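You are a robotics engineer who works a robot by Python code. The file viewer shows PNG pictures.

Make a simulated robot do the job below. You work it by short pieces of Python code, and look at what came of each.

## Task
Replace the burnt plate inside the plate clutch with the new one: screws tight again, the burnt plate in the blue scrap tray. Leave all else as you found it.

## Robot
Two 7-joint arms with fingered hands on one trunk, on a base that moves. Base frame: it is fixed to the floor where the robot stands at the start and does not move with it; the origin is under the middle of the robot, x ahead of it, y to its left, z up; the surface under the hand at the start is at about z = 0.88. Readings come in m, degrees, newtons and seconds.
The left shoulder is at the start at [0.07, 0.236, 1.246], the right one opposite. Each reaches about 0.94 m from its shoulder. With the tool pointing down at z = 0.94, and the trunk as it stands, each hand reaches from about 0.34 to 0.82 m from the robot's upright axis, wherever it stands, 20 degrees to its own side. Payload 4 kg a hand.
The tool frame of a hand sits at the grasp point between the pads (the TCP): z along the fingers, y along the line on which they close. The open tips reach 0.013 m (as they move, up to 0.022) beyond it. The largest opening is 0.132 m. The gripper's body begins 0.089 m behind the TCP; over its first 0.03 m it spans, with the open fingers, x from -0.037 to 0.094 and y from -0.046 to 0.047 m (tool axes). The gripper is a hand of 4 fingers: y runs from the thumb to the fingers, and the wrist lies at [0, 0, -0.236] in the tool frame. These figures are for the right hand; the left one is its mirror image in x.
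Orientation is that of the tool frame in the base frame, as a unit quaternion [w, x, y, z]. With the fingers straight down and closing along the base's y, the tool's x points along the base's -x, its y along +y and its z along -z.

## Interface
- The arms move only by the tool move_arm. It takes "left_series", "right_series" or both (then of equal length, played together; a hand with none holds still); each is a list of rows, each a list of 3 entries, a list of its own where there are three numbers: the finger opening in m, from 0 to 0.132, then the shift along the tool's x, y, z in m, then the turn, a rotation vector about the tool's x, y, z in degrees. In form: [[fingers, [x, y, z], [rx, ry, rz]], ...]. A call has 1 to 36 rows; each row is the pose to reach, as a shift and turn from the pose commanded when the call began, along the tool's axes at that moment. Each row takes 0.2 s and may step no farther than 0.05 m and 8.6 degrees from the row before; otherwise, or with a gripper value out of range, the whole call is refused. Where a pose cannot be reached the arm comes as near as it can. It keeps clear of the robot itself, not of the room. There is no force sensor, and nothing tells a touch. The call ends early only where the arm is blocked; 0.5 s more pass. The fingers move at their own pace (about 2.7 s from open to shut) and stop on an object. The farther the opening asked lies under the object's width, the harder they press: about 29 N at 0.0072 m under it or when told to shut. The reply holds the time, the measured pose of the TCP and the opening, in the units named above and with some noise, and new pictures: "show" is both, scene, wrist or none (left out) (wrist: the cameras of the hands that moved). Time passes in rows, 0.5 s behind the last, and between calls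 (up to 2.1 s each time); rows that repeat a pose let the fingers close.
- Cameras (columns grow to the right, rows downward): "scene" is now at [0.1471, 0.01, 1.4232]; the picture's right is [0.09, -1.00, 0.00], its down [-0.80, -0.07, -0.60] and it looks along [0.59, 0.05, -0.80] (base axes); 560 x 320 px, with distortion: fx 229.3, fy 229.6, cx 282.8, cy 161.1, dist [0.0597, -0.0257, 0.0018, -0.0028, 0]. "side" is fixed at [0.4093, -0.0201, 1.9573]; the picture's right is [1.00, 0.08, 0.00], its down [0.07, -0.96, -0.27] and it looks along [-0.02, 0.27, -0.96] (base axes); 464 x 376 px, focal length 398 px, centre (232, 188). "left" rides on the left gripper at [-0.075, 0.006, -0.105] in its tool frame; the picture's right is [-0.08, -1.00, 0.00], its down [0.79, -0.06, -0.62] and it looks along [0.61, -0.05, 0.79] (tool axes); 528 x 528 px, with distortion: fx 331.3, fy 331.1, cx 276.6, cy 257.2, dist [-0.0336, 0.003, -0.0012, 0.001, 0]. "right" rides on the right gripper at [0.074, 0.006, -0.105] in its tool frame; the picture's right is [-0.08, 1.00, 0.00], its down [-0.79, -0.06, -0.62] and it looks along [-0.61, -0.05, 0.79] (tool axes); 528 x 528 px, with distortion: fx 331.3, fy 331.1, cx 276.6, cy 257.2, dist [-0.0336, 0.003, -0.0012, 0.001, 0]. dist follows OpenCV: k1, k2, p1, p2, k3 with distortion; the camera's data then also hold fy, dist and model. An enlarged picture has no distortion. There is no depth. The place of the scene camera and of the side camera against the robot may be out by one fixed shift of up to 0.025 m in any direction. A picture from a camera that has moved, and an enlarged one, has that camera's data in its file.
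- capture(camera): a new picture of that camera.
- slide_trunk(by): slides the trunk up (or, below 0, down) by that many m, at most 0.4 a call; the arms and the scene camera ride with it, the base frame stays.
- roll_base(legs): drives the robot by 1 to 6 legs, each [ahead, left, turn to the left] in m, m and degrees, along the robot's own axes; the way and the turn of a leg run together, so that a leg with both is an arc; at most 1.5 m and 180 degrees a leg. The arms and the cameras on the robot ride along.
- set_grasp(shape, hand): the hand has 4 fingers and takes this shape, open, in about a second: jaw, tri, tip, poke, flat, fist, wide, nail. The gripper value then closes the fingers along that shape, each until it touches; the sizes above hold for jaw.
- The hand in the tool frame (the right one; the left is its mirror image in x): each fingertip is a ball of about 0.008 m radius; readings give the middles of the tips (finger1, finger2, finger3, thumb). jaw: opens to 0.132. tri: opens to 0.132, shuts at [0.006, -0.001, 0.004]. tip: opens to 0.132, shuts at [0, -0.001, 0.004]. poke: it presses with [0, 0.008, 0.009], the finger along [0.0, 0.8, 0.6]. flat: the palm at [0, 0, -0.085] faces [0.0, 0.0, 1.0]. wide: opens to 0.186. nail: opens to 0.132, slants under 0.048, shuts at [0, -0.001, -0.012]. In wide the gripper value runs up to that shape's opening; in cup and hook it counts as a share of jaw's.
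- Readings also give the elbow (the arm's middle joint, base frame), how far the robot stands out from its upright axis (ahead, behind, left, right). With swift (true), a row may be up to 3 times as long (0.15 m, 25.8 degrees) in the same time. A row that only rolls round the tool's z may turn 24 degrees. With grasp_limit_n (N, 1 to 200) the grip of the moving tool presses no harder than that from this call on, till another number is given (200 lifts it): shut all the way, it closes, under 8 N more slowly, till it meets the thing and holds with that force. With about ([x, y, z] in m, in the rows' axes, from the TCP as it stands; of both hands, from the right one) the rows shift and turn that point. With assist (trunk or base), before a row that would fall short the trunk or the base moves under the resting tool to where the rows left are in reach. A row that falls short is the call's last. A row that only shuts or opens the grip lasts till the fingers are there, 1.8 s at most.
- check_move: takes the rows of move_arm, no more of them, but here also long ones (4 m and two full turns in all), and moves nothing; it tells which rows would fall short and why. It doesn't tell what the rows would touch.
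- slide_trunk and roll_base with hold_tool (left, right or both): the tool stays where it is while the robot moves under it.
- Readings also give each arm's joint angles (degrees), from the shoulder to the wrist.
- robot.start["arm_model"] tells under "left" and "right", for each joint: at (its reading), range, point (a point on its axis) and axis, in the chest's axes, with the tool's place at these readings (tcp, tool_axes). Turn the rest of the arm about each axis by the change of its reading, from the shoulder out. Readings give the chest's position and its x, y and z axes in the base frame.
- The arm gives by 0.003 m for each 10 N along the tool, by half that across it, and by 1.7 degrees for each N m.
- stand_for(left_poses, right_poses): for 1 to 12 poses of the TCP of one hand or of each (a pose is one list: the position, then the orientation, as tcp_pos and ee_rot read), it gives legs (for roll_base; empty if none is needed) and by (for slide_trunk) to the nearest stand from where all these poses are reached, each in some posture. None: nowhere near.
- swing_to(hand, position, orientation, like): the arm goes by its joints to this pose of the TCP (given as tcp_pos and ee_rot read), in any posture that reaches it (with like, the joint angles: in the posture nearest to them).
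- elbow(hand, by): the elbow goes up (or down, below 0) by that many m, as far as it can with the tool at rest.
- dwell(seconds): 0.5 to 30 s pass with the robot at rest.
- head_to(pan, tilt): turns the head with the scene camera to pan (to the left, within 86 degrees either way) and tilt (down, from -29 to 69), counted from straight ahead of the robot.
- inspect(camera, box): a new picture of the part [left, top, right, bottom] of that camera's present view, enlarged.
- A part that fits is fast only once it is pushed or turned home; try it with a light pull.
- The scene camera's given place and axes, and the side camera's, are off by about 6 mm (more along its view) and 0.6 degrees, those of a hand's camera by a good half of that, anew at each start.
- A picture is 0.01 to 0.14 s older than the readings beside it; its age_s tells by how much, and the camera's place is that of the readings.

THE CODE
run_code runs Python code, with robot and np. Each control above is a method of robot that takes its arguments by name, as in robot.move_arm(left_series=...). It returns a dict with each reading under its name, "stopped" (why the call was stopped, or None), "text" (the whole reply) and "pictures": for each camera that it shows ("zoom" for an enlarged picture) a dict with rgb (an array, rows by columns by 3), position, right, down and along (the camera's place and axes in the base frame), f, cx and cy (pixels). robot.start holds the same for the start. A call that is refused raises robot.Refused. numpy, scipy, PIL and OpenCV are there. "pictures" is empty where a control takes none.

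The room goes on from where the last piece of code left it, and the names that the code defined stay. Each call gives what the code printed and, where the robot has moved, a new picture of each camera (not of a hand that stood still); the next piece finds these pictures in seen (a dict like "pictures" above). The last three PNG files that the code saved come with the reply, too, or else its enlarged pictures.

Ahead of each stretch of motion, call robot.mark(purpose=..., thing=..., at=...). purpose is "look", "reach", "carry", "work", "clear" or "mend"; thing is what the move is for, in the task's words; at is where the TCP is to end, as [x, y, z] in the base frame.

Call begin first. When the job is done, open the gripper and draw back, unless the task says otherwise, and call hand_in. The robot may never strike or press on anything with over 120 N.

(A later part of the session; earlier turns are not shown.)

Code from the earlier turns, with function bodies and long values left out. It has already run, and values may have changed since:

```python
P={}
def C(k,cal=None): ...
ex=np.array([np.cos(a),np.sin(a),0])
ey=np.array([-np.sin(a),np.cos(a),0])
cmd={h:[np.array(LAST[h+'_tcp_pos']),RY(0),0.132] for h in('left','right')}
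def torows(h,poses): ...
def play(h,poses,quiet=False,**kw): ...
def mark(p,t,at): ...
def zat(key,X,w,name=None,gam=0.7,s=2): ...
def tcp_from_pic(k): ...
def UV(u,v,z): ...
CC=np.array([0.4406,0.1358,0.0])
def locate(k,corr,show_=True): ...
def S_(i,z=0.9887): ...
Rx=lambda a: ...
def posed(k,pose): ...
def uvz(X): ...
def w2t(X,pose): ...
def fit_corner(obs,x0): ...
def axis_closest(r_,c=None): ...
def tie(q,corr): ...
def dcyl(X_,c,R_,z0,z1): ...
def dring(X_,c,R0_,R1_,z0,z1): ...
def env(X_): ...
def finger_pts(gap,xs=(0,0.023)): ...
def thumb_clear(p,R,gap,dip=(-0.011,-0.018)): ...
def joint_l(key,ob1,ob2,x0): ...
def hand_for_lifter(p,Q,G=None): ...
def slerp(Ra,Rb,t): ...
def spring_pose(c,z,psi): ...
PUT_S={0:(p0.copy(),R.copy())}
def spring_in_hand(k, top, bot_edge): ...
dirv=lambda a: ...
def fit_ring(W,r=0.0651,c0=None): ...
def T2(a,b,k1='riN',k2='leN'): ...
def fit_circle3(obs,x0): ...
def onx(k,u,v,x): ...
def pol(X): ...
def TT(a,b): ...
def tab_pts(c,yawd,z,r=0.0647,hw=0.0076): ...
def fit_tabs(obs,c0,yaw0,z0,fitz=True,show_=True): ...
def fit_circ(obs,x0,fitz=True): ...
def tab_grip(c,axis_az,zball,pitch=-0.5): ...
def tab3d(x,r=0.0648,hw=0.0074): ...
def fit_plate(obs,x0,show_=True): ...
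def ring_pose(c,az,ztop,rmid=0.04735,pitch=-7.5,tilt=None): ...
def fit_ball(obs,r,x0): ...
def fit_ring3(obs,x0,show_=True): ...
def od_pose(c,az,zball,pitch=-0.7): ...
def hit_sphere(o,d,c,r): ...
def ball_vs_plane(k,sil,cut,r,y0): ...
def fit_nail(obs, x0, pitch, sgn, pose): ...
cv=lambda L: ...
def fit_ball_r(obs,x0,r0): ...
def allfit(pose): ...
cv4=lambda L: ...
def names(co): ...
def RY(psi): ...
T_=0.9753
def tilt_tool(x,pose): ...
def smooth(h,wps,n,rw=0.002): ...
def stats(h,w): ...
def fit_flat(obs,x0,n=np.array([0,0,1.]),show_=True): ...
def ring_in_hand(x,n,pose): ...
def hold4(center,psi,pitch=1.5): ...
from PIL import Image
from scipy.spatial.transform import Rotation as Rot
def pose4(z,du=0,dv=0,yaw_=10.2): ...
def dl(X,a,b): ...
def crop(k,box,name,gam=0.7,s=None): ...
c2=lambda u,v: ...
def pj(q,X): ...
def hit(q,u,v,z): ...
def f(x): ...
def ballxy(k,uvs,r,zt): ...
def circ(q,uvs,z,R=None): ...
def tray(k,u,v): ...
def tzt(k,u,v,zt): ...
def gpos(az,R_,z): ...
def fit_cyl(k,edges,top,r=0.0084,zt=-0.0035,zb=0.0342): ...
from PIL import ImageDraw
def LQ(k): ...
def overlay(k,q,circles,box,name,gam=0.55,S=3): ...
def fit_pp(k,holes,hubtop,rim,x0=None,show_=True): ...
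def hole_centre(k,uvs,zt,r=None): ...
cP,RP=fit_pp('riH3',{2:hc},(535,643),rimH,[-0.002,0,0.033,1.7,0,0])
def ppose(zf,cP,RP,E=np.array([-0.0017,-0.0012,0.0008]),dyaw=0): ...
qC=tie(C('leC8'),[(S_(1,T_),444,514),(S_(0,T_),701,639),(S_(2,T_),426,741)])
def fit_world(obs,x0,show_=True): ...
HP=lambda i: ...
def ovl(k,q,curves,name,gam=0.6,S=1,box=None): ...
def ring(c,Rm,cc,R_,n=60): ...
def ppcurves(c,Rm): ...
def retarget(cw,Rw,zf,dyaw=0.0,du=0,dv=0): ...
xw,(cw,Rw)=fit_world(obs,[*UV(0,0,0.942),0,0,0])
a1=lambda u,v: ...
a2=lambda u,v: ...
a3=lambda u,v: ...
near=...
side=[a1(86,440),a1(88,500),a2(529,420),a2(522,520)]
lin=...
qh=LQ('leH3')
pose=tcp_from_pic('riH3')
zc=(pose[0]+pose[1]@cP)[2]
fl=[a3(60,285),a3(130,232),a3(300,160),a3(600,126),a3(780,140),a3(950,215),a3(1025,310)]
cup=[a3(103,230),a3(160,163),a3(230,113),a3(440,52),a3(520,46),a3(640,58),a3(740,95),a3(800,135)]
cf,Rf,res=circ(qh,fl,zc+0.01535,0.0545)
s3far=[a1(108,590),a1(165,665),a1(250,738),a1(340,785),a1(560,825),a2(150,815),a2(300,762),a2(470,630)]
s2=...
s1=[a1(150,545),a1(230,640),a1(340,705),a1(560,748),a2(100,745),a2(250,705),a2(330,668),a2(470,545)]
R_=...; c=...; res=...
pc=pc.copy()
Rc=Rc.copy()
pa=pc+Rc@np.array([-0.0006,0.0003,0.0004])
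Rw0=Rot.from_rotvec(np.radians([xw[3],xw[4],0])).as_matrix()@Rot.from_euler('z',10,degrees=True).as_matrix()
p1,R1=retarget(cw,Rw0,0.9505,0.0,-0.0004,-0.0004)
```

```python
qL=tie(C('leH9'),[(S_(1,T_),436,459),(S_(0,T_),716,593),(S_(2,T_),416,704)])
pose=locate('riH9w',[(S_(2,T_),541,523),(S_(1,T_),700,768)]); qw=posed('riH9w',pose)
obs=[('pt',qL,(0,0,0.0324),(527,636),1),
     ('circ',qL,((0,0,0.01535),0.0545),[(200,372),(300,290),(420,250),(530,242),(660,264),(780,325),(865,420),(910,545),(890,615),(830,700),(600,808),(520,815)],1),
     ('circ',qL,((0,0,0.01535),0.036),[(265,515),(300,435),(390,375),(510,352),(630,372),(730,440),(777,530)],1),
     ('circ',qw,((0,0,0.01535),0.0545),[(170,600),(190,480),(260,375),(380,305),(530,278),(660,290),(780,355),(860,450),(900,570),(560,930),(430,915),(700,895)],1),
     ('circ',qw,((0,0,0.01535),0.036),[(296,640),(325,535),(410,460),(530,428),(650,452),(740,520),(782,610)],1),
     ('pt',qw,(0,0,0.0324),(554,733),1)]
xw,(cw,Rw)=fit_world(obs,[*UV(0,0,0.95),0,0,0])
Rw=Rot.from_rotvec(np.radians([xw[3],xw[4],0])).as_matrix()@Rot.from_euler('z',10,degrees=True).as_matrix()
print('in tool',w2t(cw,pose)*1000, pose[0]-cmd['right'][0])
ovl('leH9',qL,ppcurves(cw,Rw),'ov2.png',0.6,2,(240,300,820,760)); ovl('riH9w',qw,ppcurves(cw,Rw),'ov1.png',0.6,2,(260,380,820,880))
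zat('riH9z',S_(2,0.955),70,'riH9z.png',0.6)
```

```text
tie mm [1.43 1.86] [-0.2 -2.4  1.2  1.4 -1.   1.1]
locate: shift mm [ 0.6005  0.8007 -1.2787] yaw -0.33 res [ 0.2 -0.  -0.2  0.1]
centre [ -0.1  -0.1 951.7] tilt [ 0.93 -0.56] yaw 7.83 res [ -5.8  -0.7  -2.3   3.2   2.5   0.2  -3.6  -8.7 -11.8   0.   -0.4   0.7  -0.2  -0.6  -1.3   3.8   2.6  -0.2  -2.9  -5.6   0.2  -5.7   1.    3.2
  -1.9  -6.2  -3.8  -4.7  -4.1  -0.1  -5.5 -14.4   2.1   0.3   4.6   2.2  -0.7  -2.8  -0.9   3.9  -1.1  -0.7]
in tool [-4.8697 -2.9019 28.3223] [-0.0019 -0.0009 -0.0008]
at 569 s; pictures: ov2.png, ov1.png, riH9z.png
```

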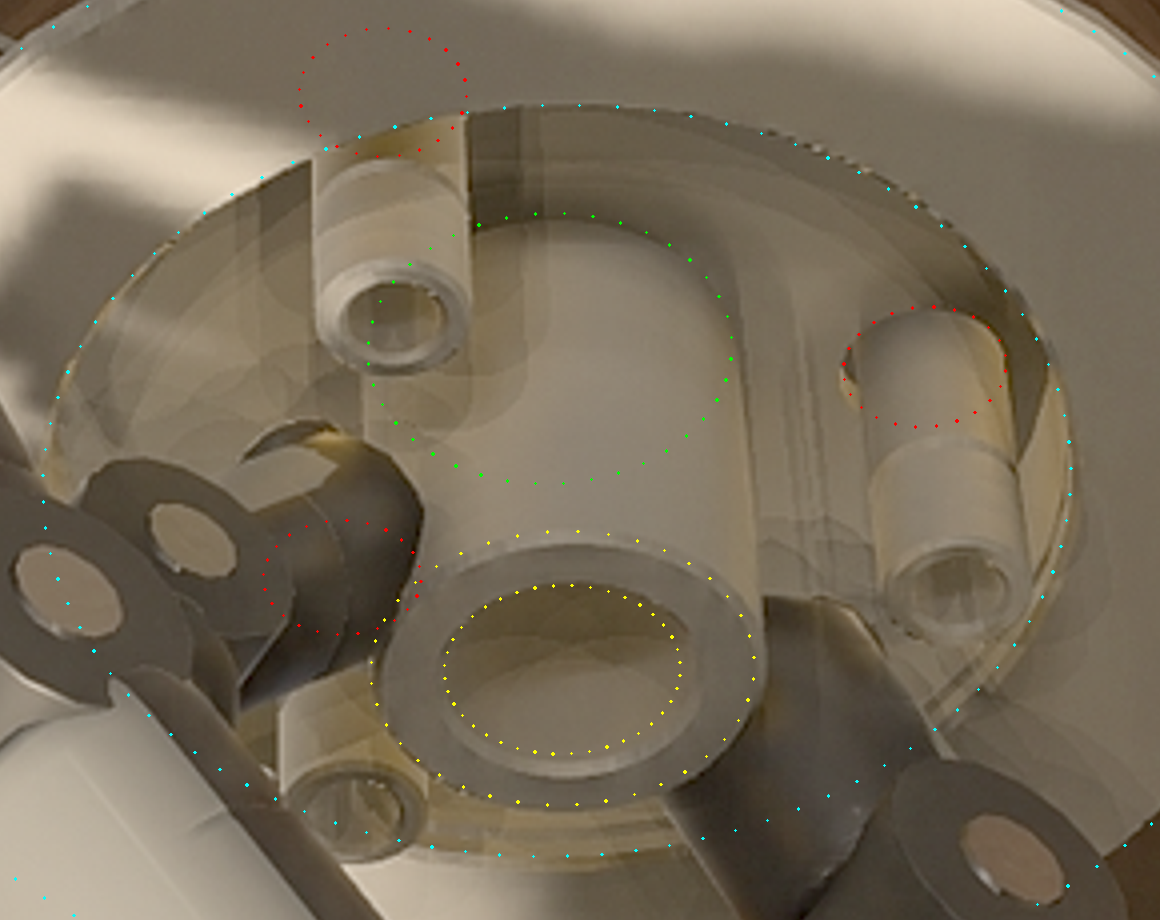

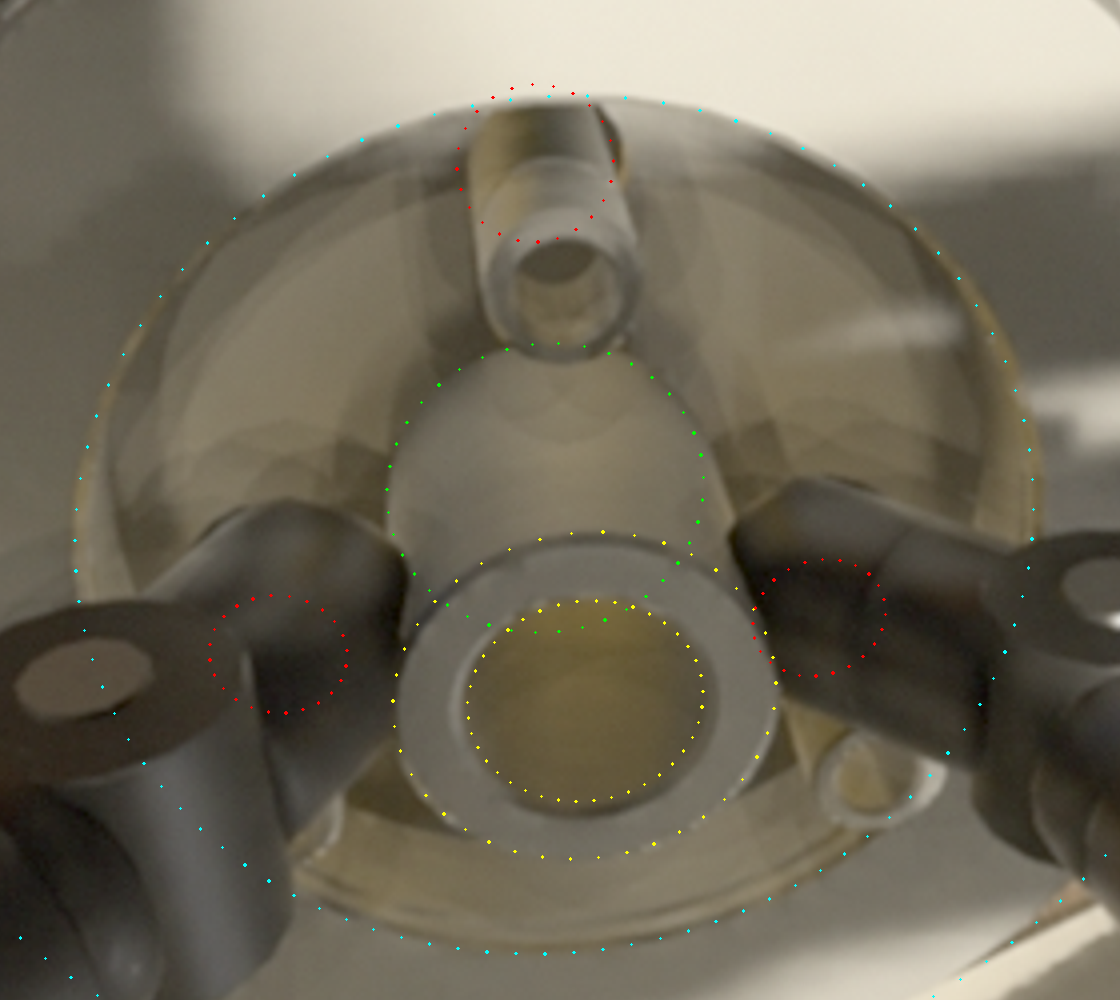

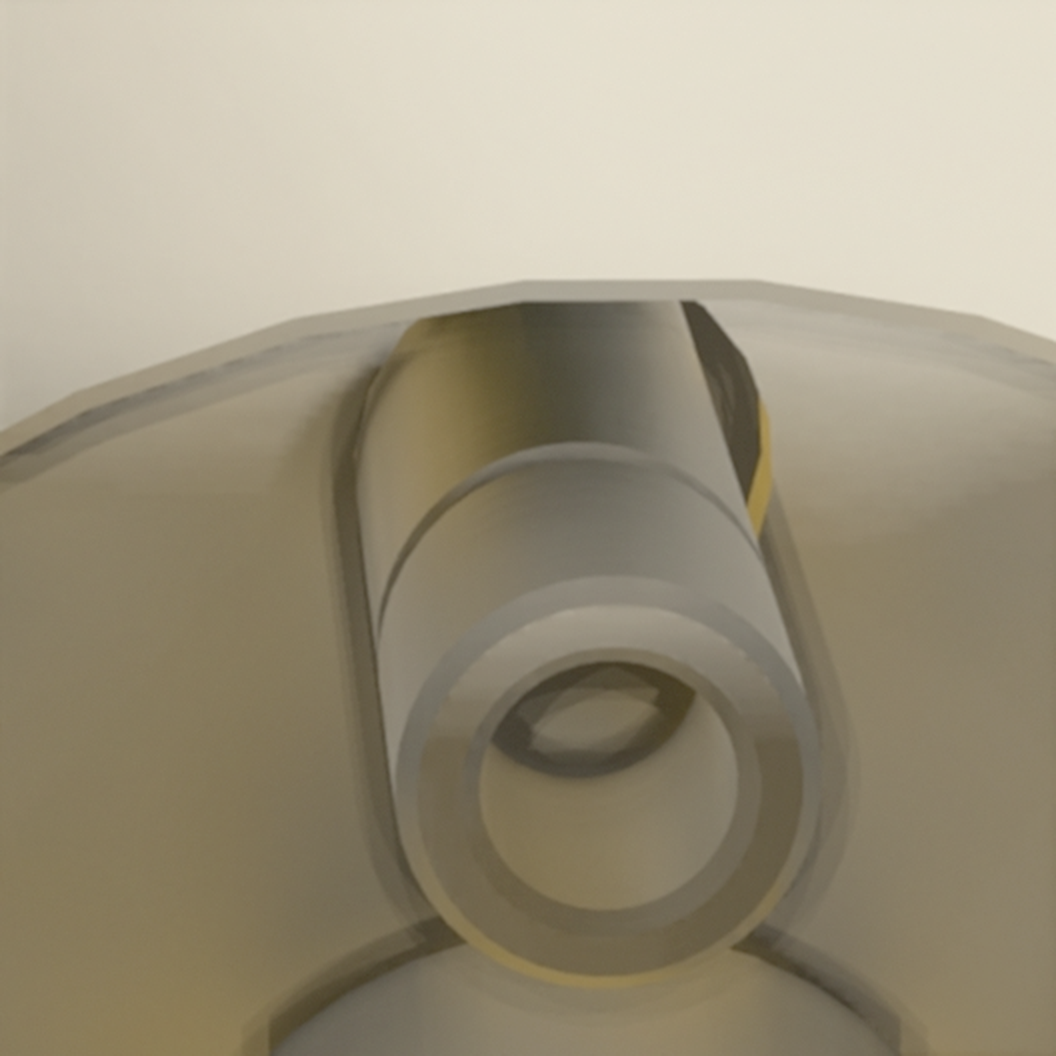

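```python
pc,Rc,g=cmd['right']; pc=pc.copy(); Rc=Rc.copy()
sft=-0.0004*ex-0.0008*ey
w=[(pc+sft*min(1,s*3)+np.array([0,0,-0.0078*s]),Rc,0.018) for s in [0.1,0.25,0.42,0.6,0.77,0.92,1.0]]
r=play('right',w)
zat('leH10',UV(0,0,0.96),100,'leH10.png',0.6)
```

```text
right t 570.8 pos [0.4387 0.1332 0.9731] yaw 73.2 err mm [-2.2085  0.7986 -0.26  ] rot err [-0.02 -0.06  0.11] gap 0.0224 stopped None
   tips [[0.0231, 0.0803, 0.0027], [0.0001, 0.0169, 0.0047], [-0.0223, 0.0788, 0.0033], [-0.0001, -0.0206, 0.0029]] j [113.0, 11.6, -111.6, 102.7, -68.0, 24.1, 35.2] chest [0.0042, 0.0012, 1.2475]
at 571 s; pictures: scene, right, side, leH10.png
```

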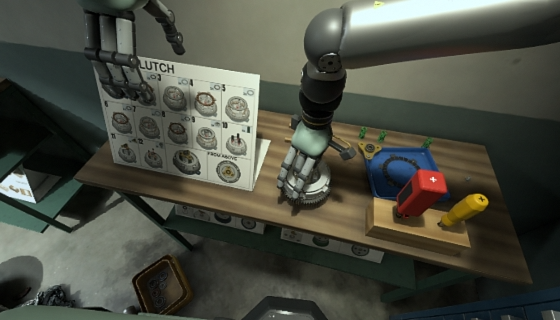

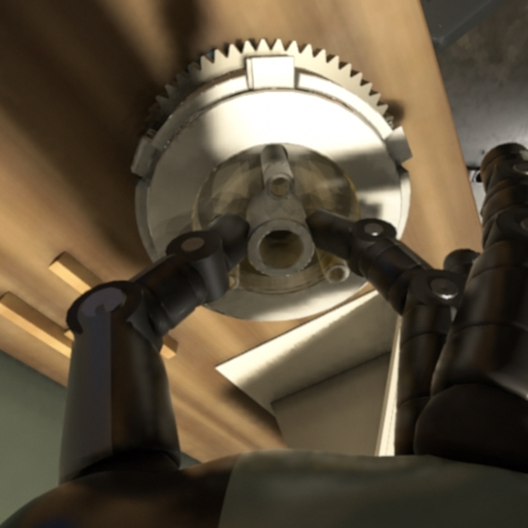

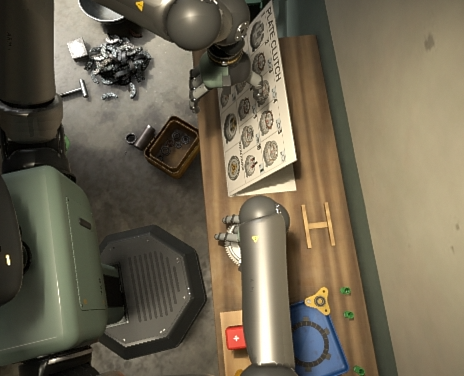

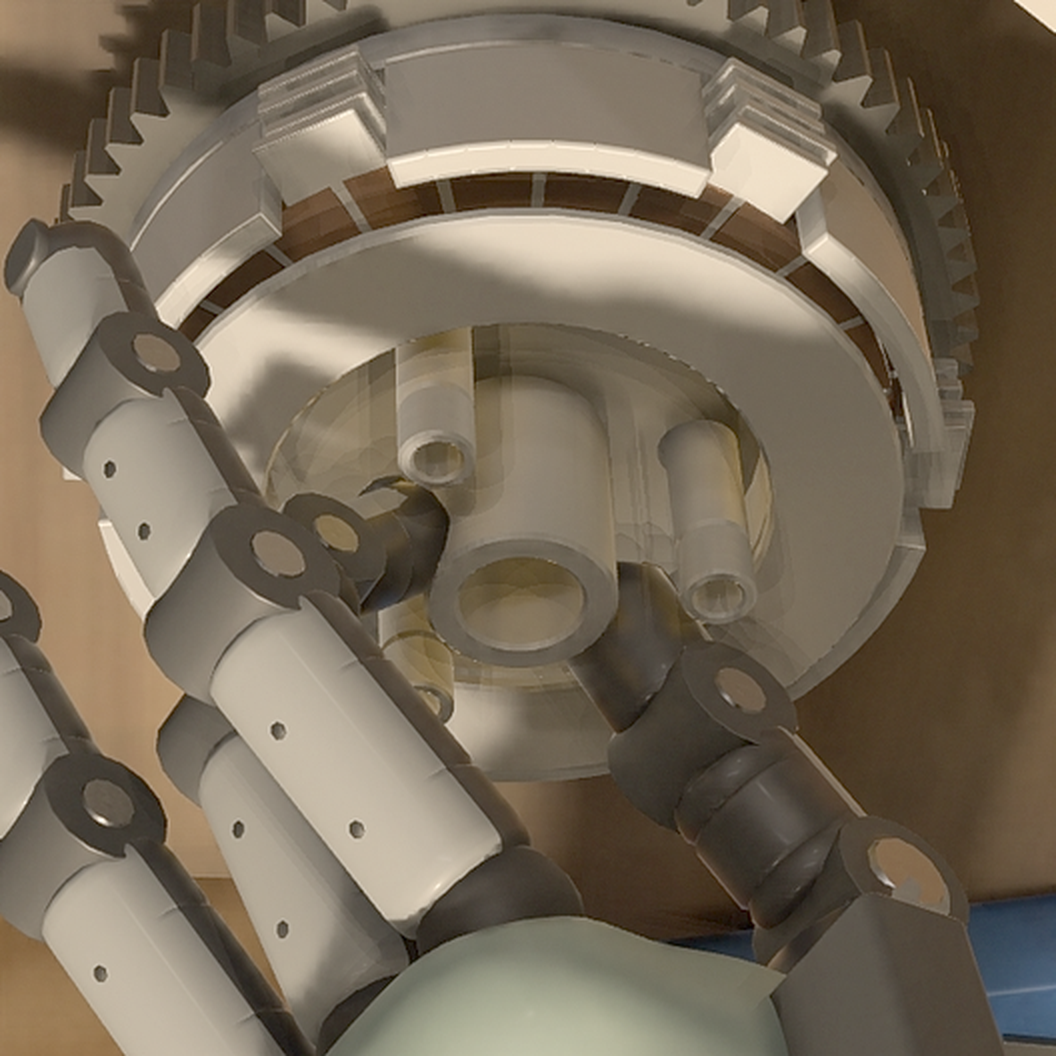

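```python
pc,Rc,g=cmd['right']; pc=pc.copy(); Rc=Rc.copy()
sft=0.0005*ex+0.0002*ey
w=[(pc+sft*min(1,s*4)+np.array([0,0,-0.0066*s]),Rc,0.018) for s in [0.1,0.25,0.42,0.6,0.77,0.92,1.0]]
r=play('right',w)
zat('leH11',UV(0,0,0.96),100,'leH11.png',0.6)
zat('riH11',cmd['right'][0]+cmd['right'][1]@np.array([0.015,0,0.03]),380,'riH11.png',0.7)
```

```text
right t 572.3 pos [0.441  0.1327 0.9686] yaw 73.2 err mm [-0.3662  0.0148  1.84  ] rot err [-0.16  0.12  0.11] gap 0.0223 stopped None
   tips [[0.0231, 0.0803, 0.0027], [0.0001, 0.0169, 0.0047], [-0.0223, 0.0788, 0.0033], [-0.0001, -0.0206, 0.0029]] j [112.4, 11.5, -111.9, 102.3, -67.7, 23.7, 35.0] chest [0.0041, 0.0011, 1.2475]
at 572 s; pictures: scene, right, side, leH11.png, riH11.png
```

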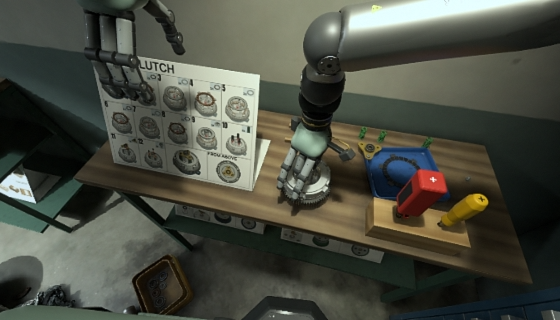

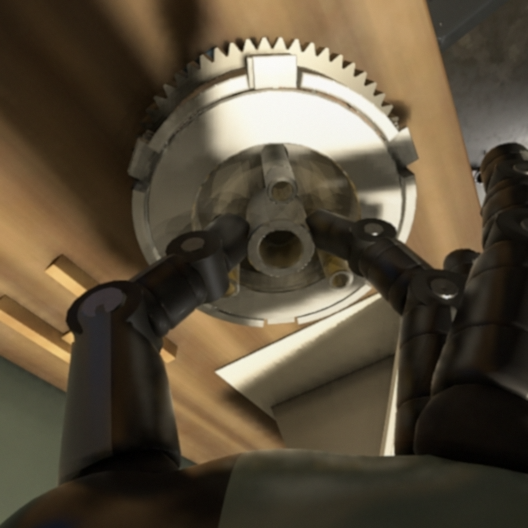

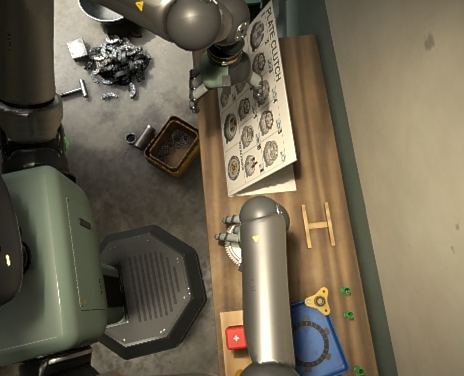

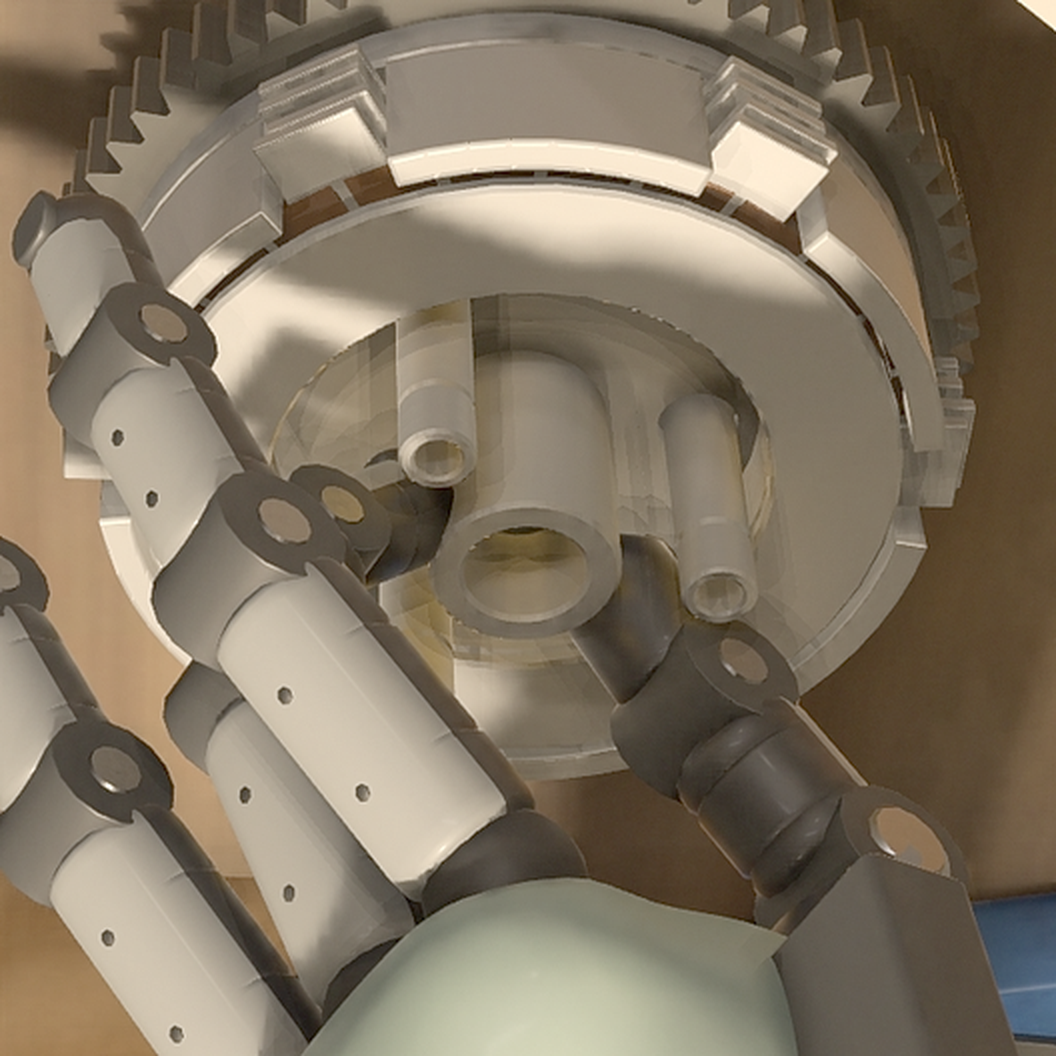

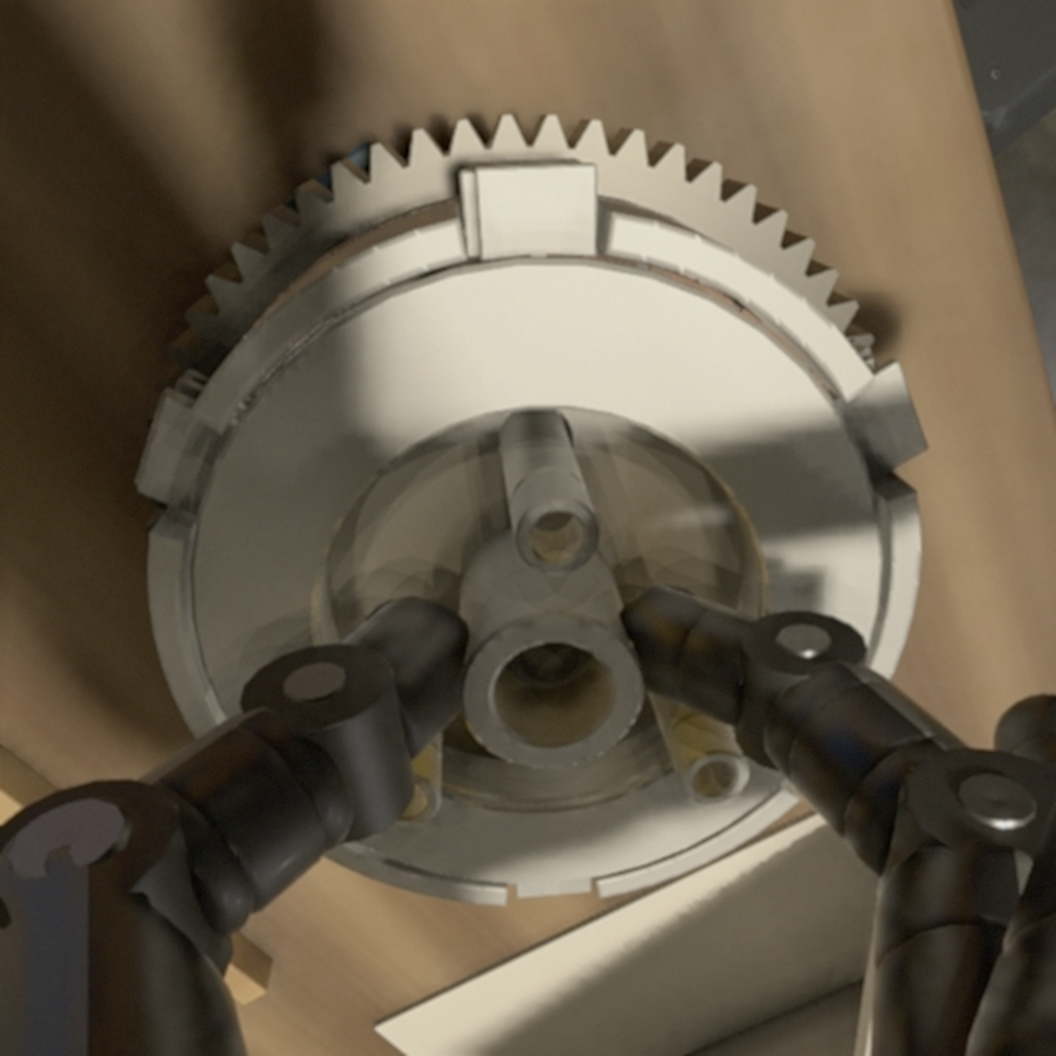

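```python
qL=tie(C('leH11'),[(S_(1,T_),437,458),(S_(0,T_),717,593)])
pose=locate('riH11',[(S_(2,T_),557,536),(S_(1,T_),717,776)]); qw=posed('riH11',pose)
obs=[('pt',qL,(0,0,0.0324),(526,571),1),
     ('circ',qL,((0,0,0.01535),0.0545),[(215,312),(310,238),(420,202),(530,192),(660,210),(780,268),(860,355),(899,480),(880,565),(830,640),(600,755)],1),
     ('circ',qL,((0,0,0.01535),0.036),[(272,450),(310,372),(395,316),(510,293),(630,312),(725,375),(775,475)],1),
     ('circ',qw,((0,0,0.01535),0.0545),[(194,570),(215,455),(280,360),(390,290),(530,263),(660,277),(770,335),(845,425),(882,545),(560,882),(440,868),(690,850)],1),
     ('circ',qw,((0,0,0.01535),0.036),[(311,610),(340,510),(420,435),(535,405),(645,428),(725,490),(767,580)],1),
     ('pt',qw,(0,0,0.0324),(554,692),1)]
xw,(cw,Rw)=fit_world(obs,[*UV(0,0,0.937),0,0,0])
print([k for k in P if k.startswith('le')])
```

```text
tie mm [1.39 1.89] [-0.8 -1.4  0.8  1.5]
locate: shift mm [ 0.6094 -1.1557 -0.526 ] yaw -0.61 res [ 0.3 -0.2 -0.4  0.3]
centre [  0.4  -1.  939.1] tilt [ 0.59 -0.4 ] yaw -8.87 res [ -3.7   5.1  -3.1   0.5  -1.6  -3.1  -3.4  -5.3  -7.4  -2.8  -0.3   2.    3.1  -0.2   5.7   5.7   3.7   1.6  -1.5   2.1  -6.8  -0.9   0.8  -1.2
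  -4.6  -2.9  -2.4  -2.3   0.6  -1.  -10.9   5.8   0.2   2.7   3.    0.5  -1.9  -2.2   1.8  -0.9   1.9]
['le_cl', 'le_np', 'le_sh', 'le_e1', 'le_e2', 'le_e4', 'le_e5', 'le_e6', 'le_e7', 'le_e8', 'le_f1', 'le_f2', 'le_tmp', 'le_f3', 'le_f5', 'le_g1', 'le_g2', 'le_h0', 'le_h1', 'le_h2', 'le_h9', 'le_i1', 'le_i2', 'le_j1a', 'le_j1b', 'le_j2', 'le_k0', 'le_k1', 'le_k2', 'le_k3', 'le_k9', 'le_k20', 'le_l1', 'le_l2', 'le_m1', 'le_m3', 'le_n1', 'le_n3', 'le_n4', 'le_o0', 'le_o1', 'le_o2', 'le_p2', 'le_q1', 'le_q2', 'le_q3', 'le_q4', 'le_r1', 'le_r2', 'le_r3', 'le_r5', 'le_r6', 'le_r7', 'le_r8', 'le_s1', 'le_s2', 'le_s3', 'le_t1', 'le_u1', 'le_u3', 'le_v1', 'le_v2', 'le_v3', 'le_v4', 'le_v5', 'le_v6', 'le_w1', 'le_w2', 'le_x1', 'le_x2', 'le_x3', 'le_x4', 'le_x5', 'le_x6', 'le_x7', 'le_x8', 'le_x9', 'le_y1', 'le_y3', 'le_y4', 'le_y5', 'le_y7', 'le_y8', 'le_y9', 'le_z1', 'le_z2', 'le_a1', 'le_a8', 'le_a9', 'le_b1', 'le_c1', 'le_c3', 'le_c4', 'le_c5', 'le_c7', 'le_c8', 'le_c9', 'le_d1', 'le_d6', 'le_e3', 'le_f4', 'le_g4', 'le_h3', 'le_h4', 'le_h5', 'le_i3', 'le_i4', 'leM', 'leN', 'leO', 'leP', 'leR', 'leS', 'leT', 'leU', 'leV', 'leY', 'leZ', 'leA2', 'leB2', 'leC2', 'leC3', 'leD2', 'leD3', 'leD4', 'leE2', 'leF2', 'leG2', 'leG3', 'leG4', 'leH2', 'leI2', 'leL2', 'leO2', 'leA1', 'leA3', 'leA4', 'leA5', 'leA5c', 'leA6c', 'leA7c', 'leA8c', 'leB1', 'leA9c', 'leA10c', 'leA11c', 'leA12c', 'leB3', 'leB4', 'leB5', 'leB6', 'leB7', 'leB9', 'leB10', 'leB11', 'leB12', 'leB13', 'leB14', 'leB15', 'leB16', 'leC1', 'leF1', 'leF5', 'leF7', 'leC4', 'leC5', 'leC6', 'leC8', 'leT1', 'leT2', 'leS1', 'leS2', 'leSP', 'leG5', 'leG5b', 'leG6', 'leG7', 'leG8', 'leG9', 'leG9w', 'leH3', 'leH4', 'leH4z', 'leH5z', 'leH6z', 'leH7', 'leH8', 'leH9', 'leH10', 'leH11']
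at 572 s; pictures: none, as the robot has not moved
```

```python
pc,Rc,g=cmd['right']; pc=pc.copy(); Rc=Rc.copy()
w=[(pc+np.array([0,0,-0.0038*s]),Rc,0.018) for s in [0.2,0.5,0.8,1.0]]
r=play('right',w)
zat('leH12',UV(0,0,0.96),100,'leH12.png',0.6)
```

```text
right t 573.2 pos [0.4406 0.1321 0.9647] yaw 73.2 err mm [-0.7662 -0.5852  1.74  ] rot err [-0.12 -0.13  0.11] gap 0.0224 stopped None
   tips [[0.0231, 0.0803, 0.0027], [0.0001, 0.0169, 0.0047], [-0.0223, 0.0788, 0.0033], [-0.0001, -0.019, 0.0026]] j [112.0, 11.3, -112.2, 102.1, -67.6, 23.3, 34.9] chest [0.0036, 0.0012, 1.2476]
at 573 s; pictures: scene, right, side, leH12.png
```

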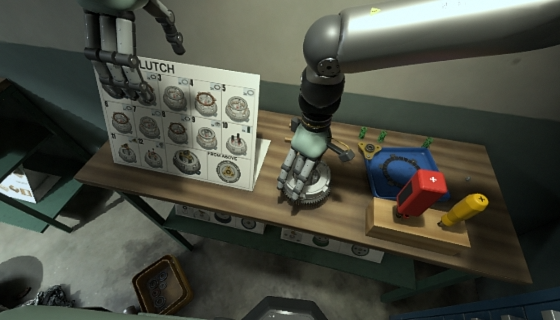

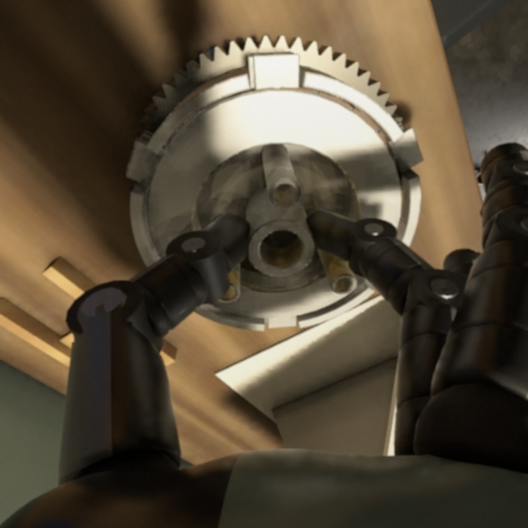

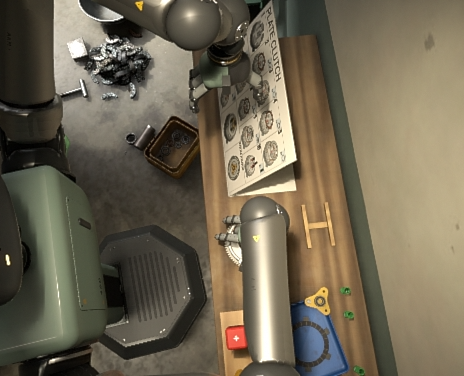

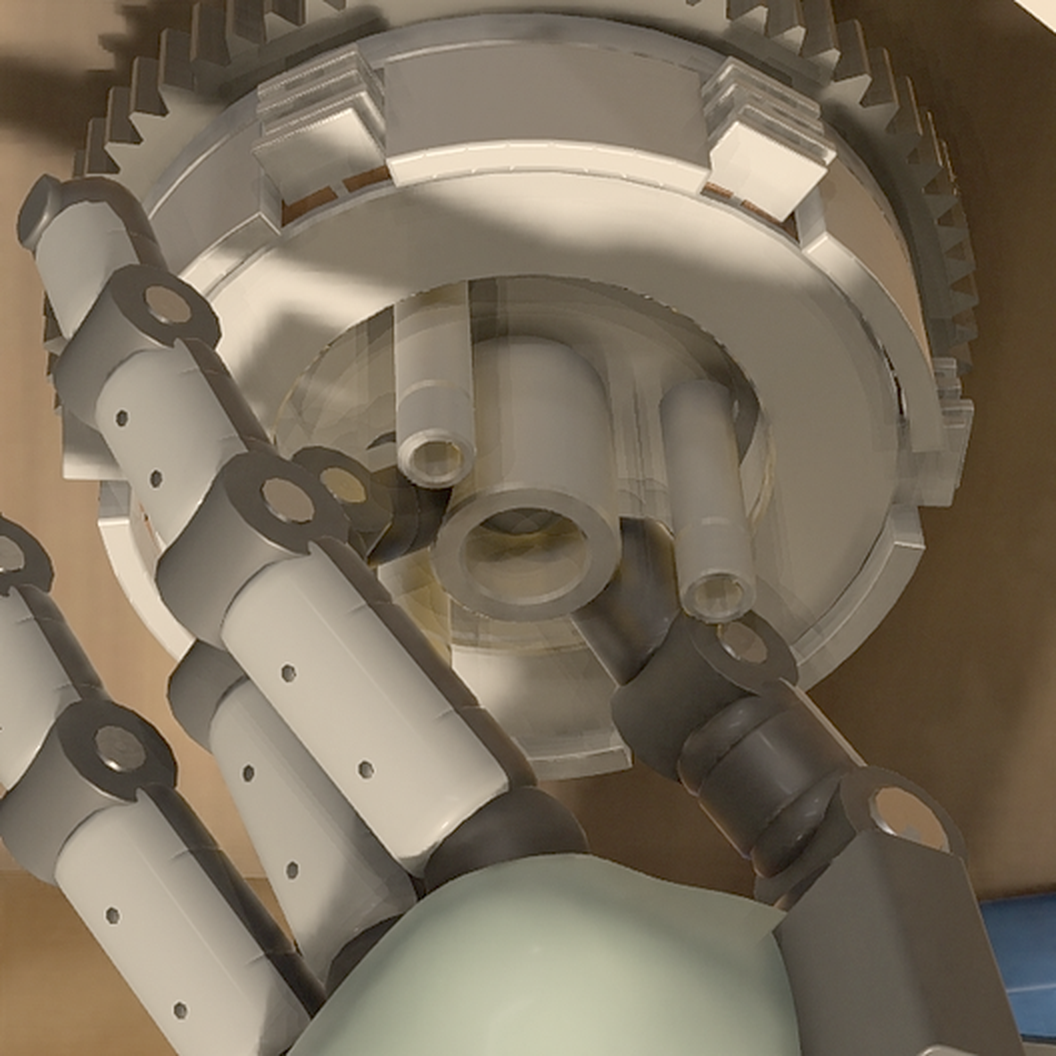

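```python
pc,Rc,g=cmd['right']; pc=pc.copy(); Rc=Rc.copy()
SEAT_P=(pc.copy(),Rc.copy())
mark('clear','pressure plate',pc+[0,0,0.04])
r=play('right',[(pc+[0,0,-0.0005],Rc,0.031),(pc+Rc@np.array([0.0005,0,0]),Rc,0.031)],True)
R2_=RY(57)@Rx(-1.7)
p2_=PUT_S[2][0].copy(); p2_[2]=0.9135; p2_=p2_+0.0008*ex-0.0003*ey
mark('reach','spring',p2_)
wps=[(pc+Rc@np.array([0.001,0,0])+[0,0,0.018],Rc,0.031),(pc+Rc@np.array([0.001,0,0])+[0,0,0.036],Rc,0.031),(UV(0.06,-0.04,1.008),RY(68)@Rx(-1),0.031),(UV(0.19,-0.125,0.975),R2_,0.031),(p2_+[0,0,0.03],R2_,0.031),(p2_+[0,0,0.015],R2_,0.031),(p2_,R2_,0.03)]
w=smooth('right',wps,24); stats('right',w)
for p,R,g in w: print(uvz(p).round(0),end=' ')
print(robot.check_move(right_series=torows('right',w))['text'])
r=play('right',w)
zat('riS2',cmd['right'][0]-[0,0,0.008],200,'riS2.png',0.7)
zat('leP1',UV(0,0,0.955),100,'leP1.png',0.7)
zat('scP1',UV(0,0,0.955),60,'scP1.png',0.7)
```

```text
rows 24 max step 0.029 max turn 2.3 max horiz acc 0.33
[ -0.  -4. 964.] [ -0.  -4. 966.] [ -0.  -4. 971.] [ -0.  -4. 978.] [ -0.  -4. 989.] [  -0.   -4. 1000.] [   8.   -9. 1003.] [  27.  -20. 1006.] [  52.  -35. 1008.] [  73.  -48. 1008.] [  95.  -63. 1005.] [ 117.  -78. 1000.] [139. -94. 994.] [ 160. -108.  987.] [ 180. -120.  979.] [ 198. -129.  971.] [ 217. -138.  961.] [ 229. -143.  950.] [ 230. -144.  939.] [ 230. -144.  928.] [ 230. -144.  921.] [ 230. -144.  916.] [ 230. -144.  914.] [ 230. -144.  914.] every row is in reach
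right fingertips at the last pose, as now bent (base frame): [[0.6, 0.066, 0.923], [0.672, 0.047, 0.911], [0.619, 0.109, 0.93], [0.712, 0.02, 0.91]]
right t 580.2 pos [0.6919 0.032  0.9154] yaw 57.0 err mm [-0.751  -1.9803  1.9   ] rot err [-0.05 -0.17 -0.03] gap 0.0304 stopped None
   tips [[0.0236, 0.1024, -0.0119], [0.0002, 0.023, 0.0051], [-0.0236, 0.1026, -0.0116], [0.0003, -0.0247, 0.0045]] j [103.1, 14.4, -126.7, 59.7, -66.1, 28.9, 8.2] chest [0.005, 0.0019, 1.2485]
at 580 s; pictures: scene, right, side, riS2.png, leP1.png, scP1.png
```

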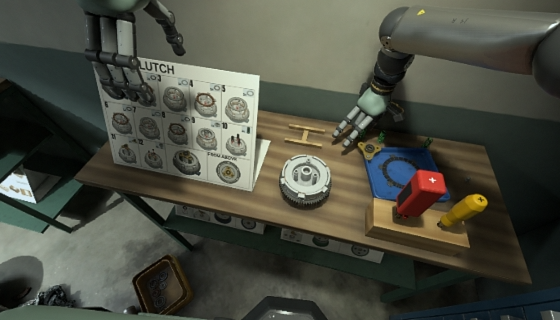

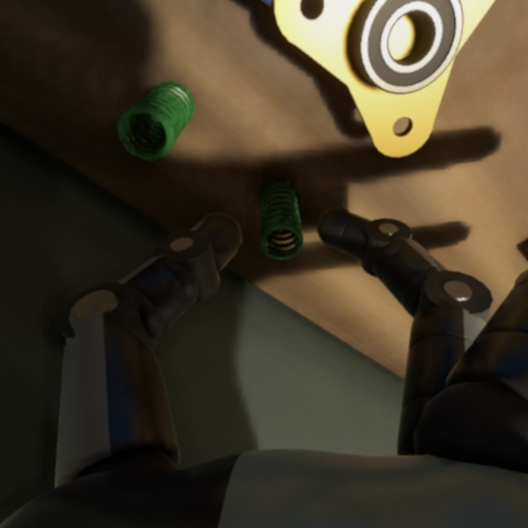

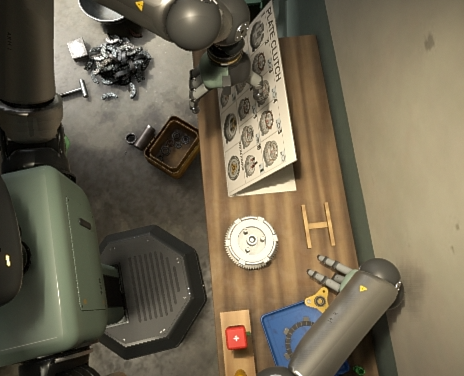

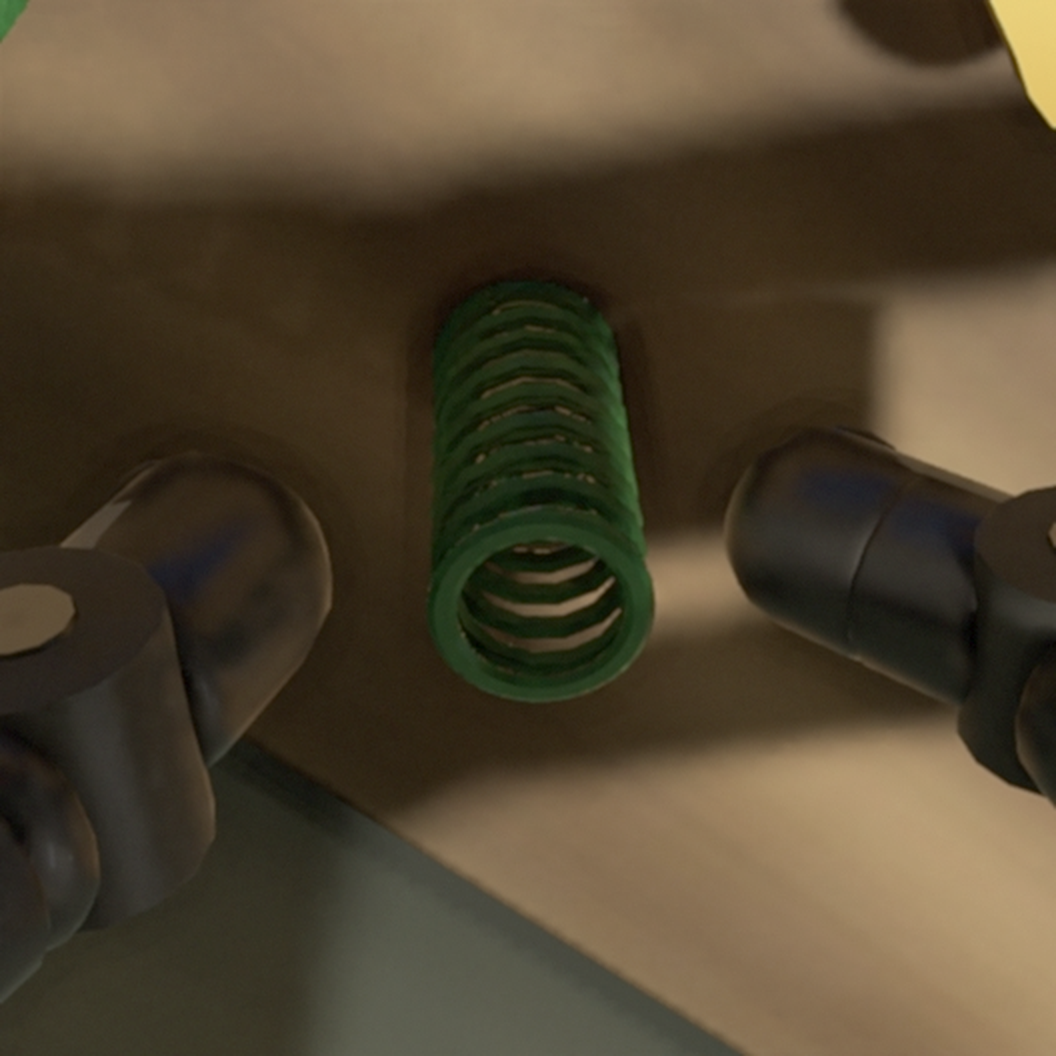

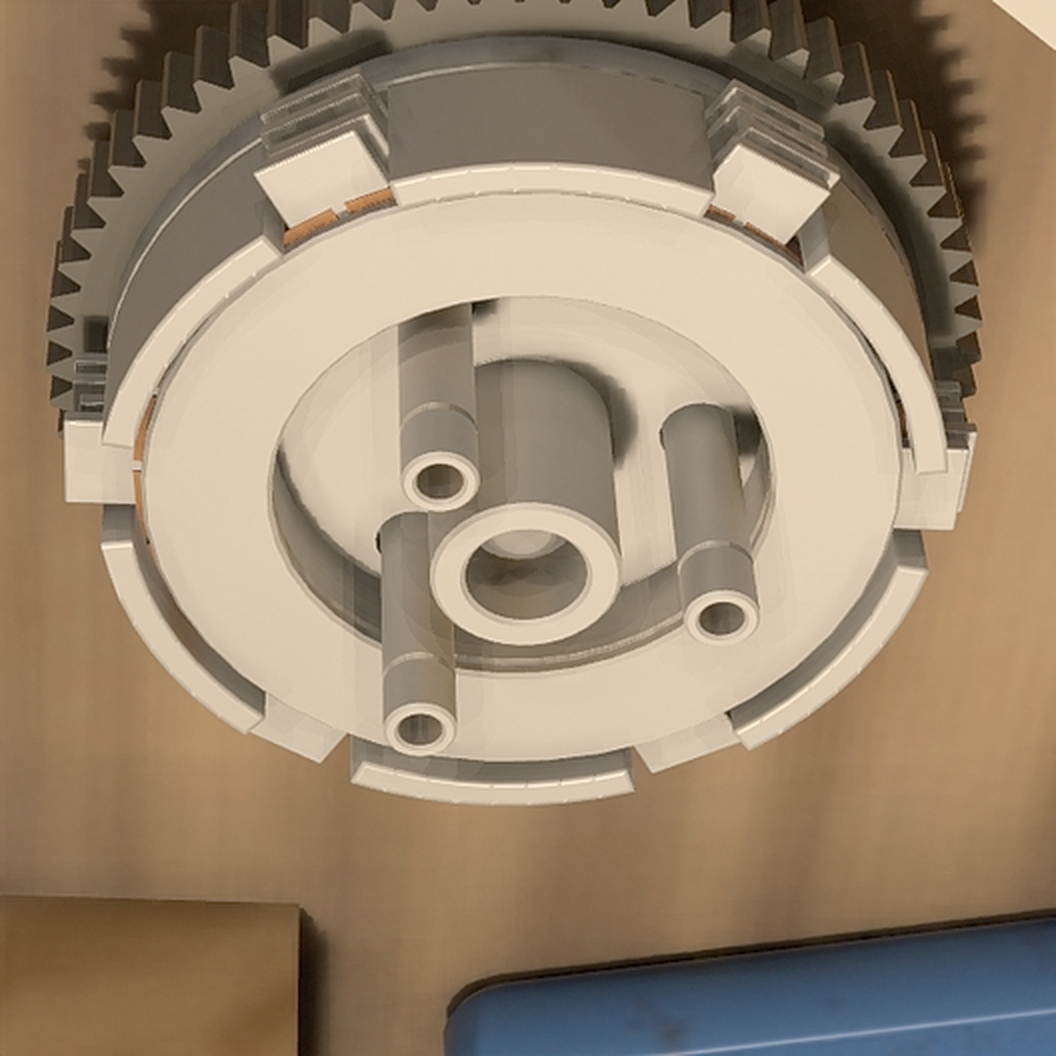

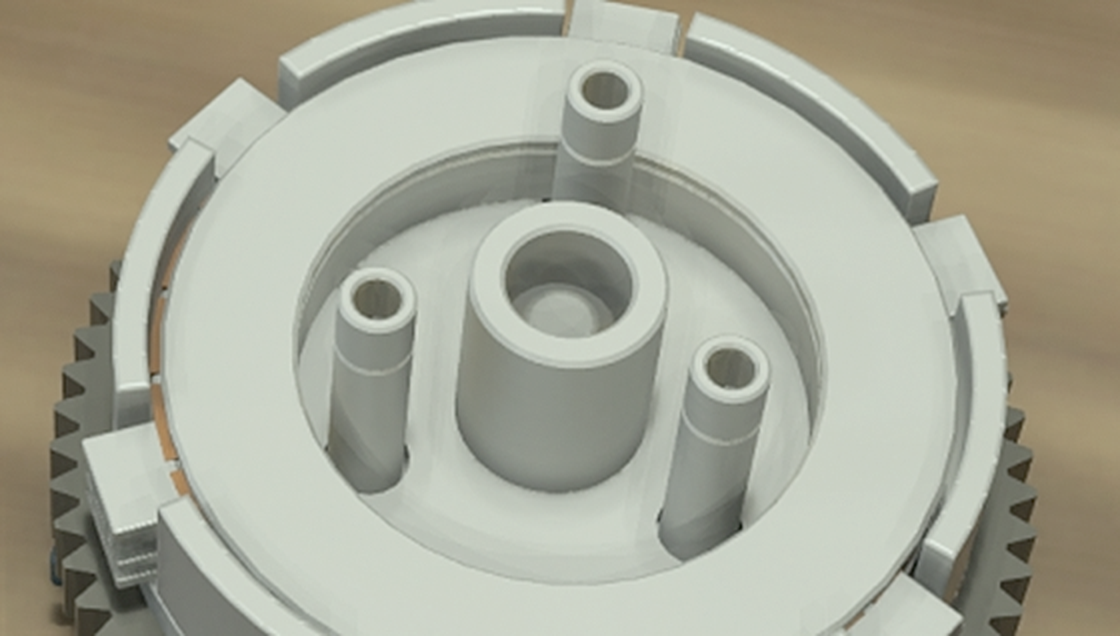

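```python
ks=['le_i1','le_i2','le_i3','le_i4','le_h3','le_h4','le_h5','le_g4','le_g1','le_g2','le_h0','le_h1','leM','leN','leO','leP']
sheet=Image.new('RGB',(1056,1056))
for i,k in enumerate(ks):
    im=Image.fromarray(P[k]['rgb']).resize((264,264)); ImageDraw.Draw(im).text((4,4),k,fill='red'); sheet.paste(im,(264*(i%4),264*(i//4)))
sheet.save('sheet.png')
```

```text
at 580 s; pictures: sheet.png
```

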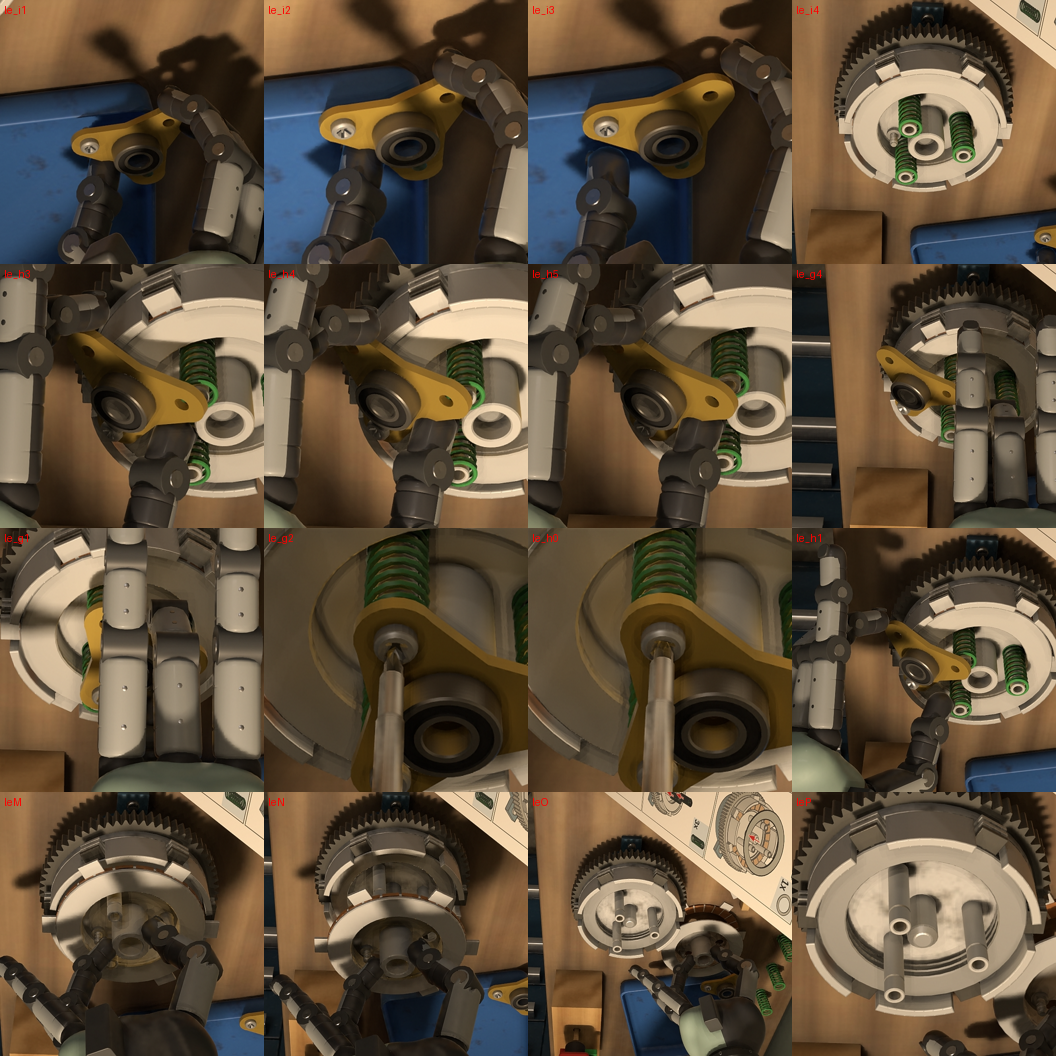

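```python
import cv2
def warp_to(kfrom,kto):
    a=P[kfrom]; b=P[kto]
    K=lambda q:np.array([[q['f'],0,q['cx']],[0,q['f'],q['cy']],[0,0,1]]); Rq=lambda q:np.stack([q['right'],q['down'],q['along']])
    S2=np.array([[2,0,0.5],[0,2,0.5],[0,0,1]])
    H=S2@K(b)@Rq(b)@Rq(a).T@np.linalg.inv(K(a))
    return cv2.warpPerspective(a['rgb'],H,(b['rgb'].shape[1]*2,b['rgb'].shape[0]*2),flags=cv2.INTER_CUBIC)
print(P['le_i4']['position'],P['leP1']['position'])
Image.fromarray((255*(warp_to('le_i4','leP1')/255.)**0.7).astype(np.uint8)).save('old.png')
pose=tcp_from_pic('riS2')
print((tzt('riS2',542,612,-0.0033)*1000).round(1),(tzt('riS2',527,281,0.0346)*1000).round(1), np.linalg.norm(tzt('riS2',428,617,-0.0033)-tzt('riS2',655,606,-0.0033)))
```

```text
[0.3438 0.4571 1.3312] [0.3421 0.4576 1.3297]
[-0.2  1.  -3.3] [ 8.3  0.6 34.6] 0.016596419501711333
at 580 s; pictures: old.png
```

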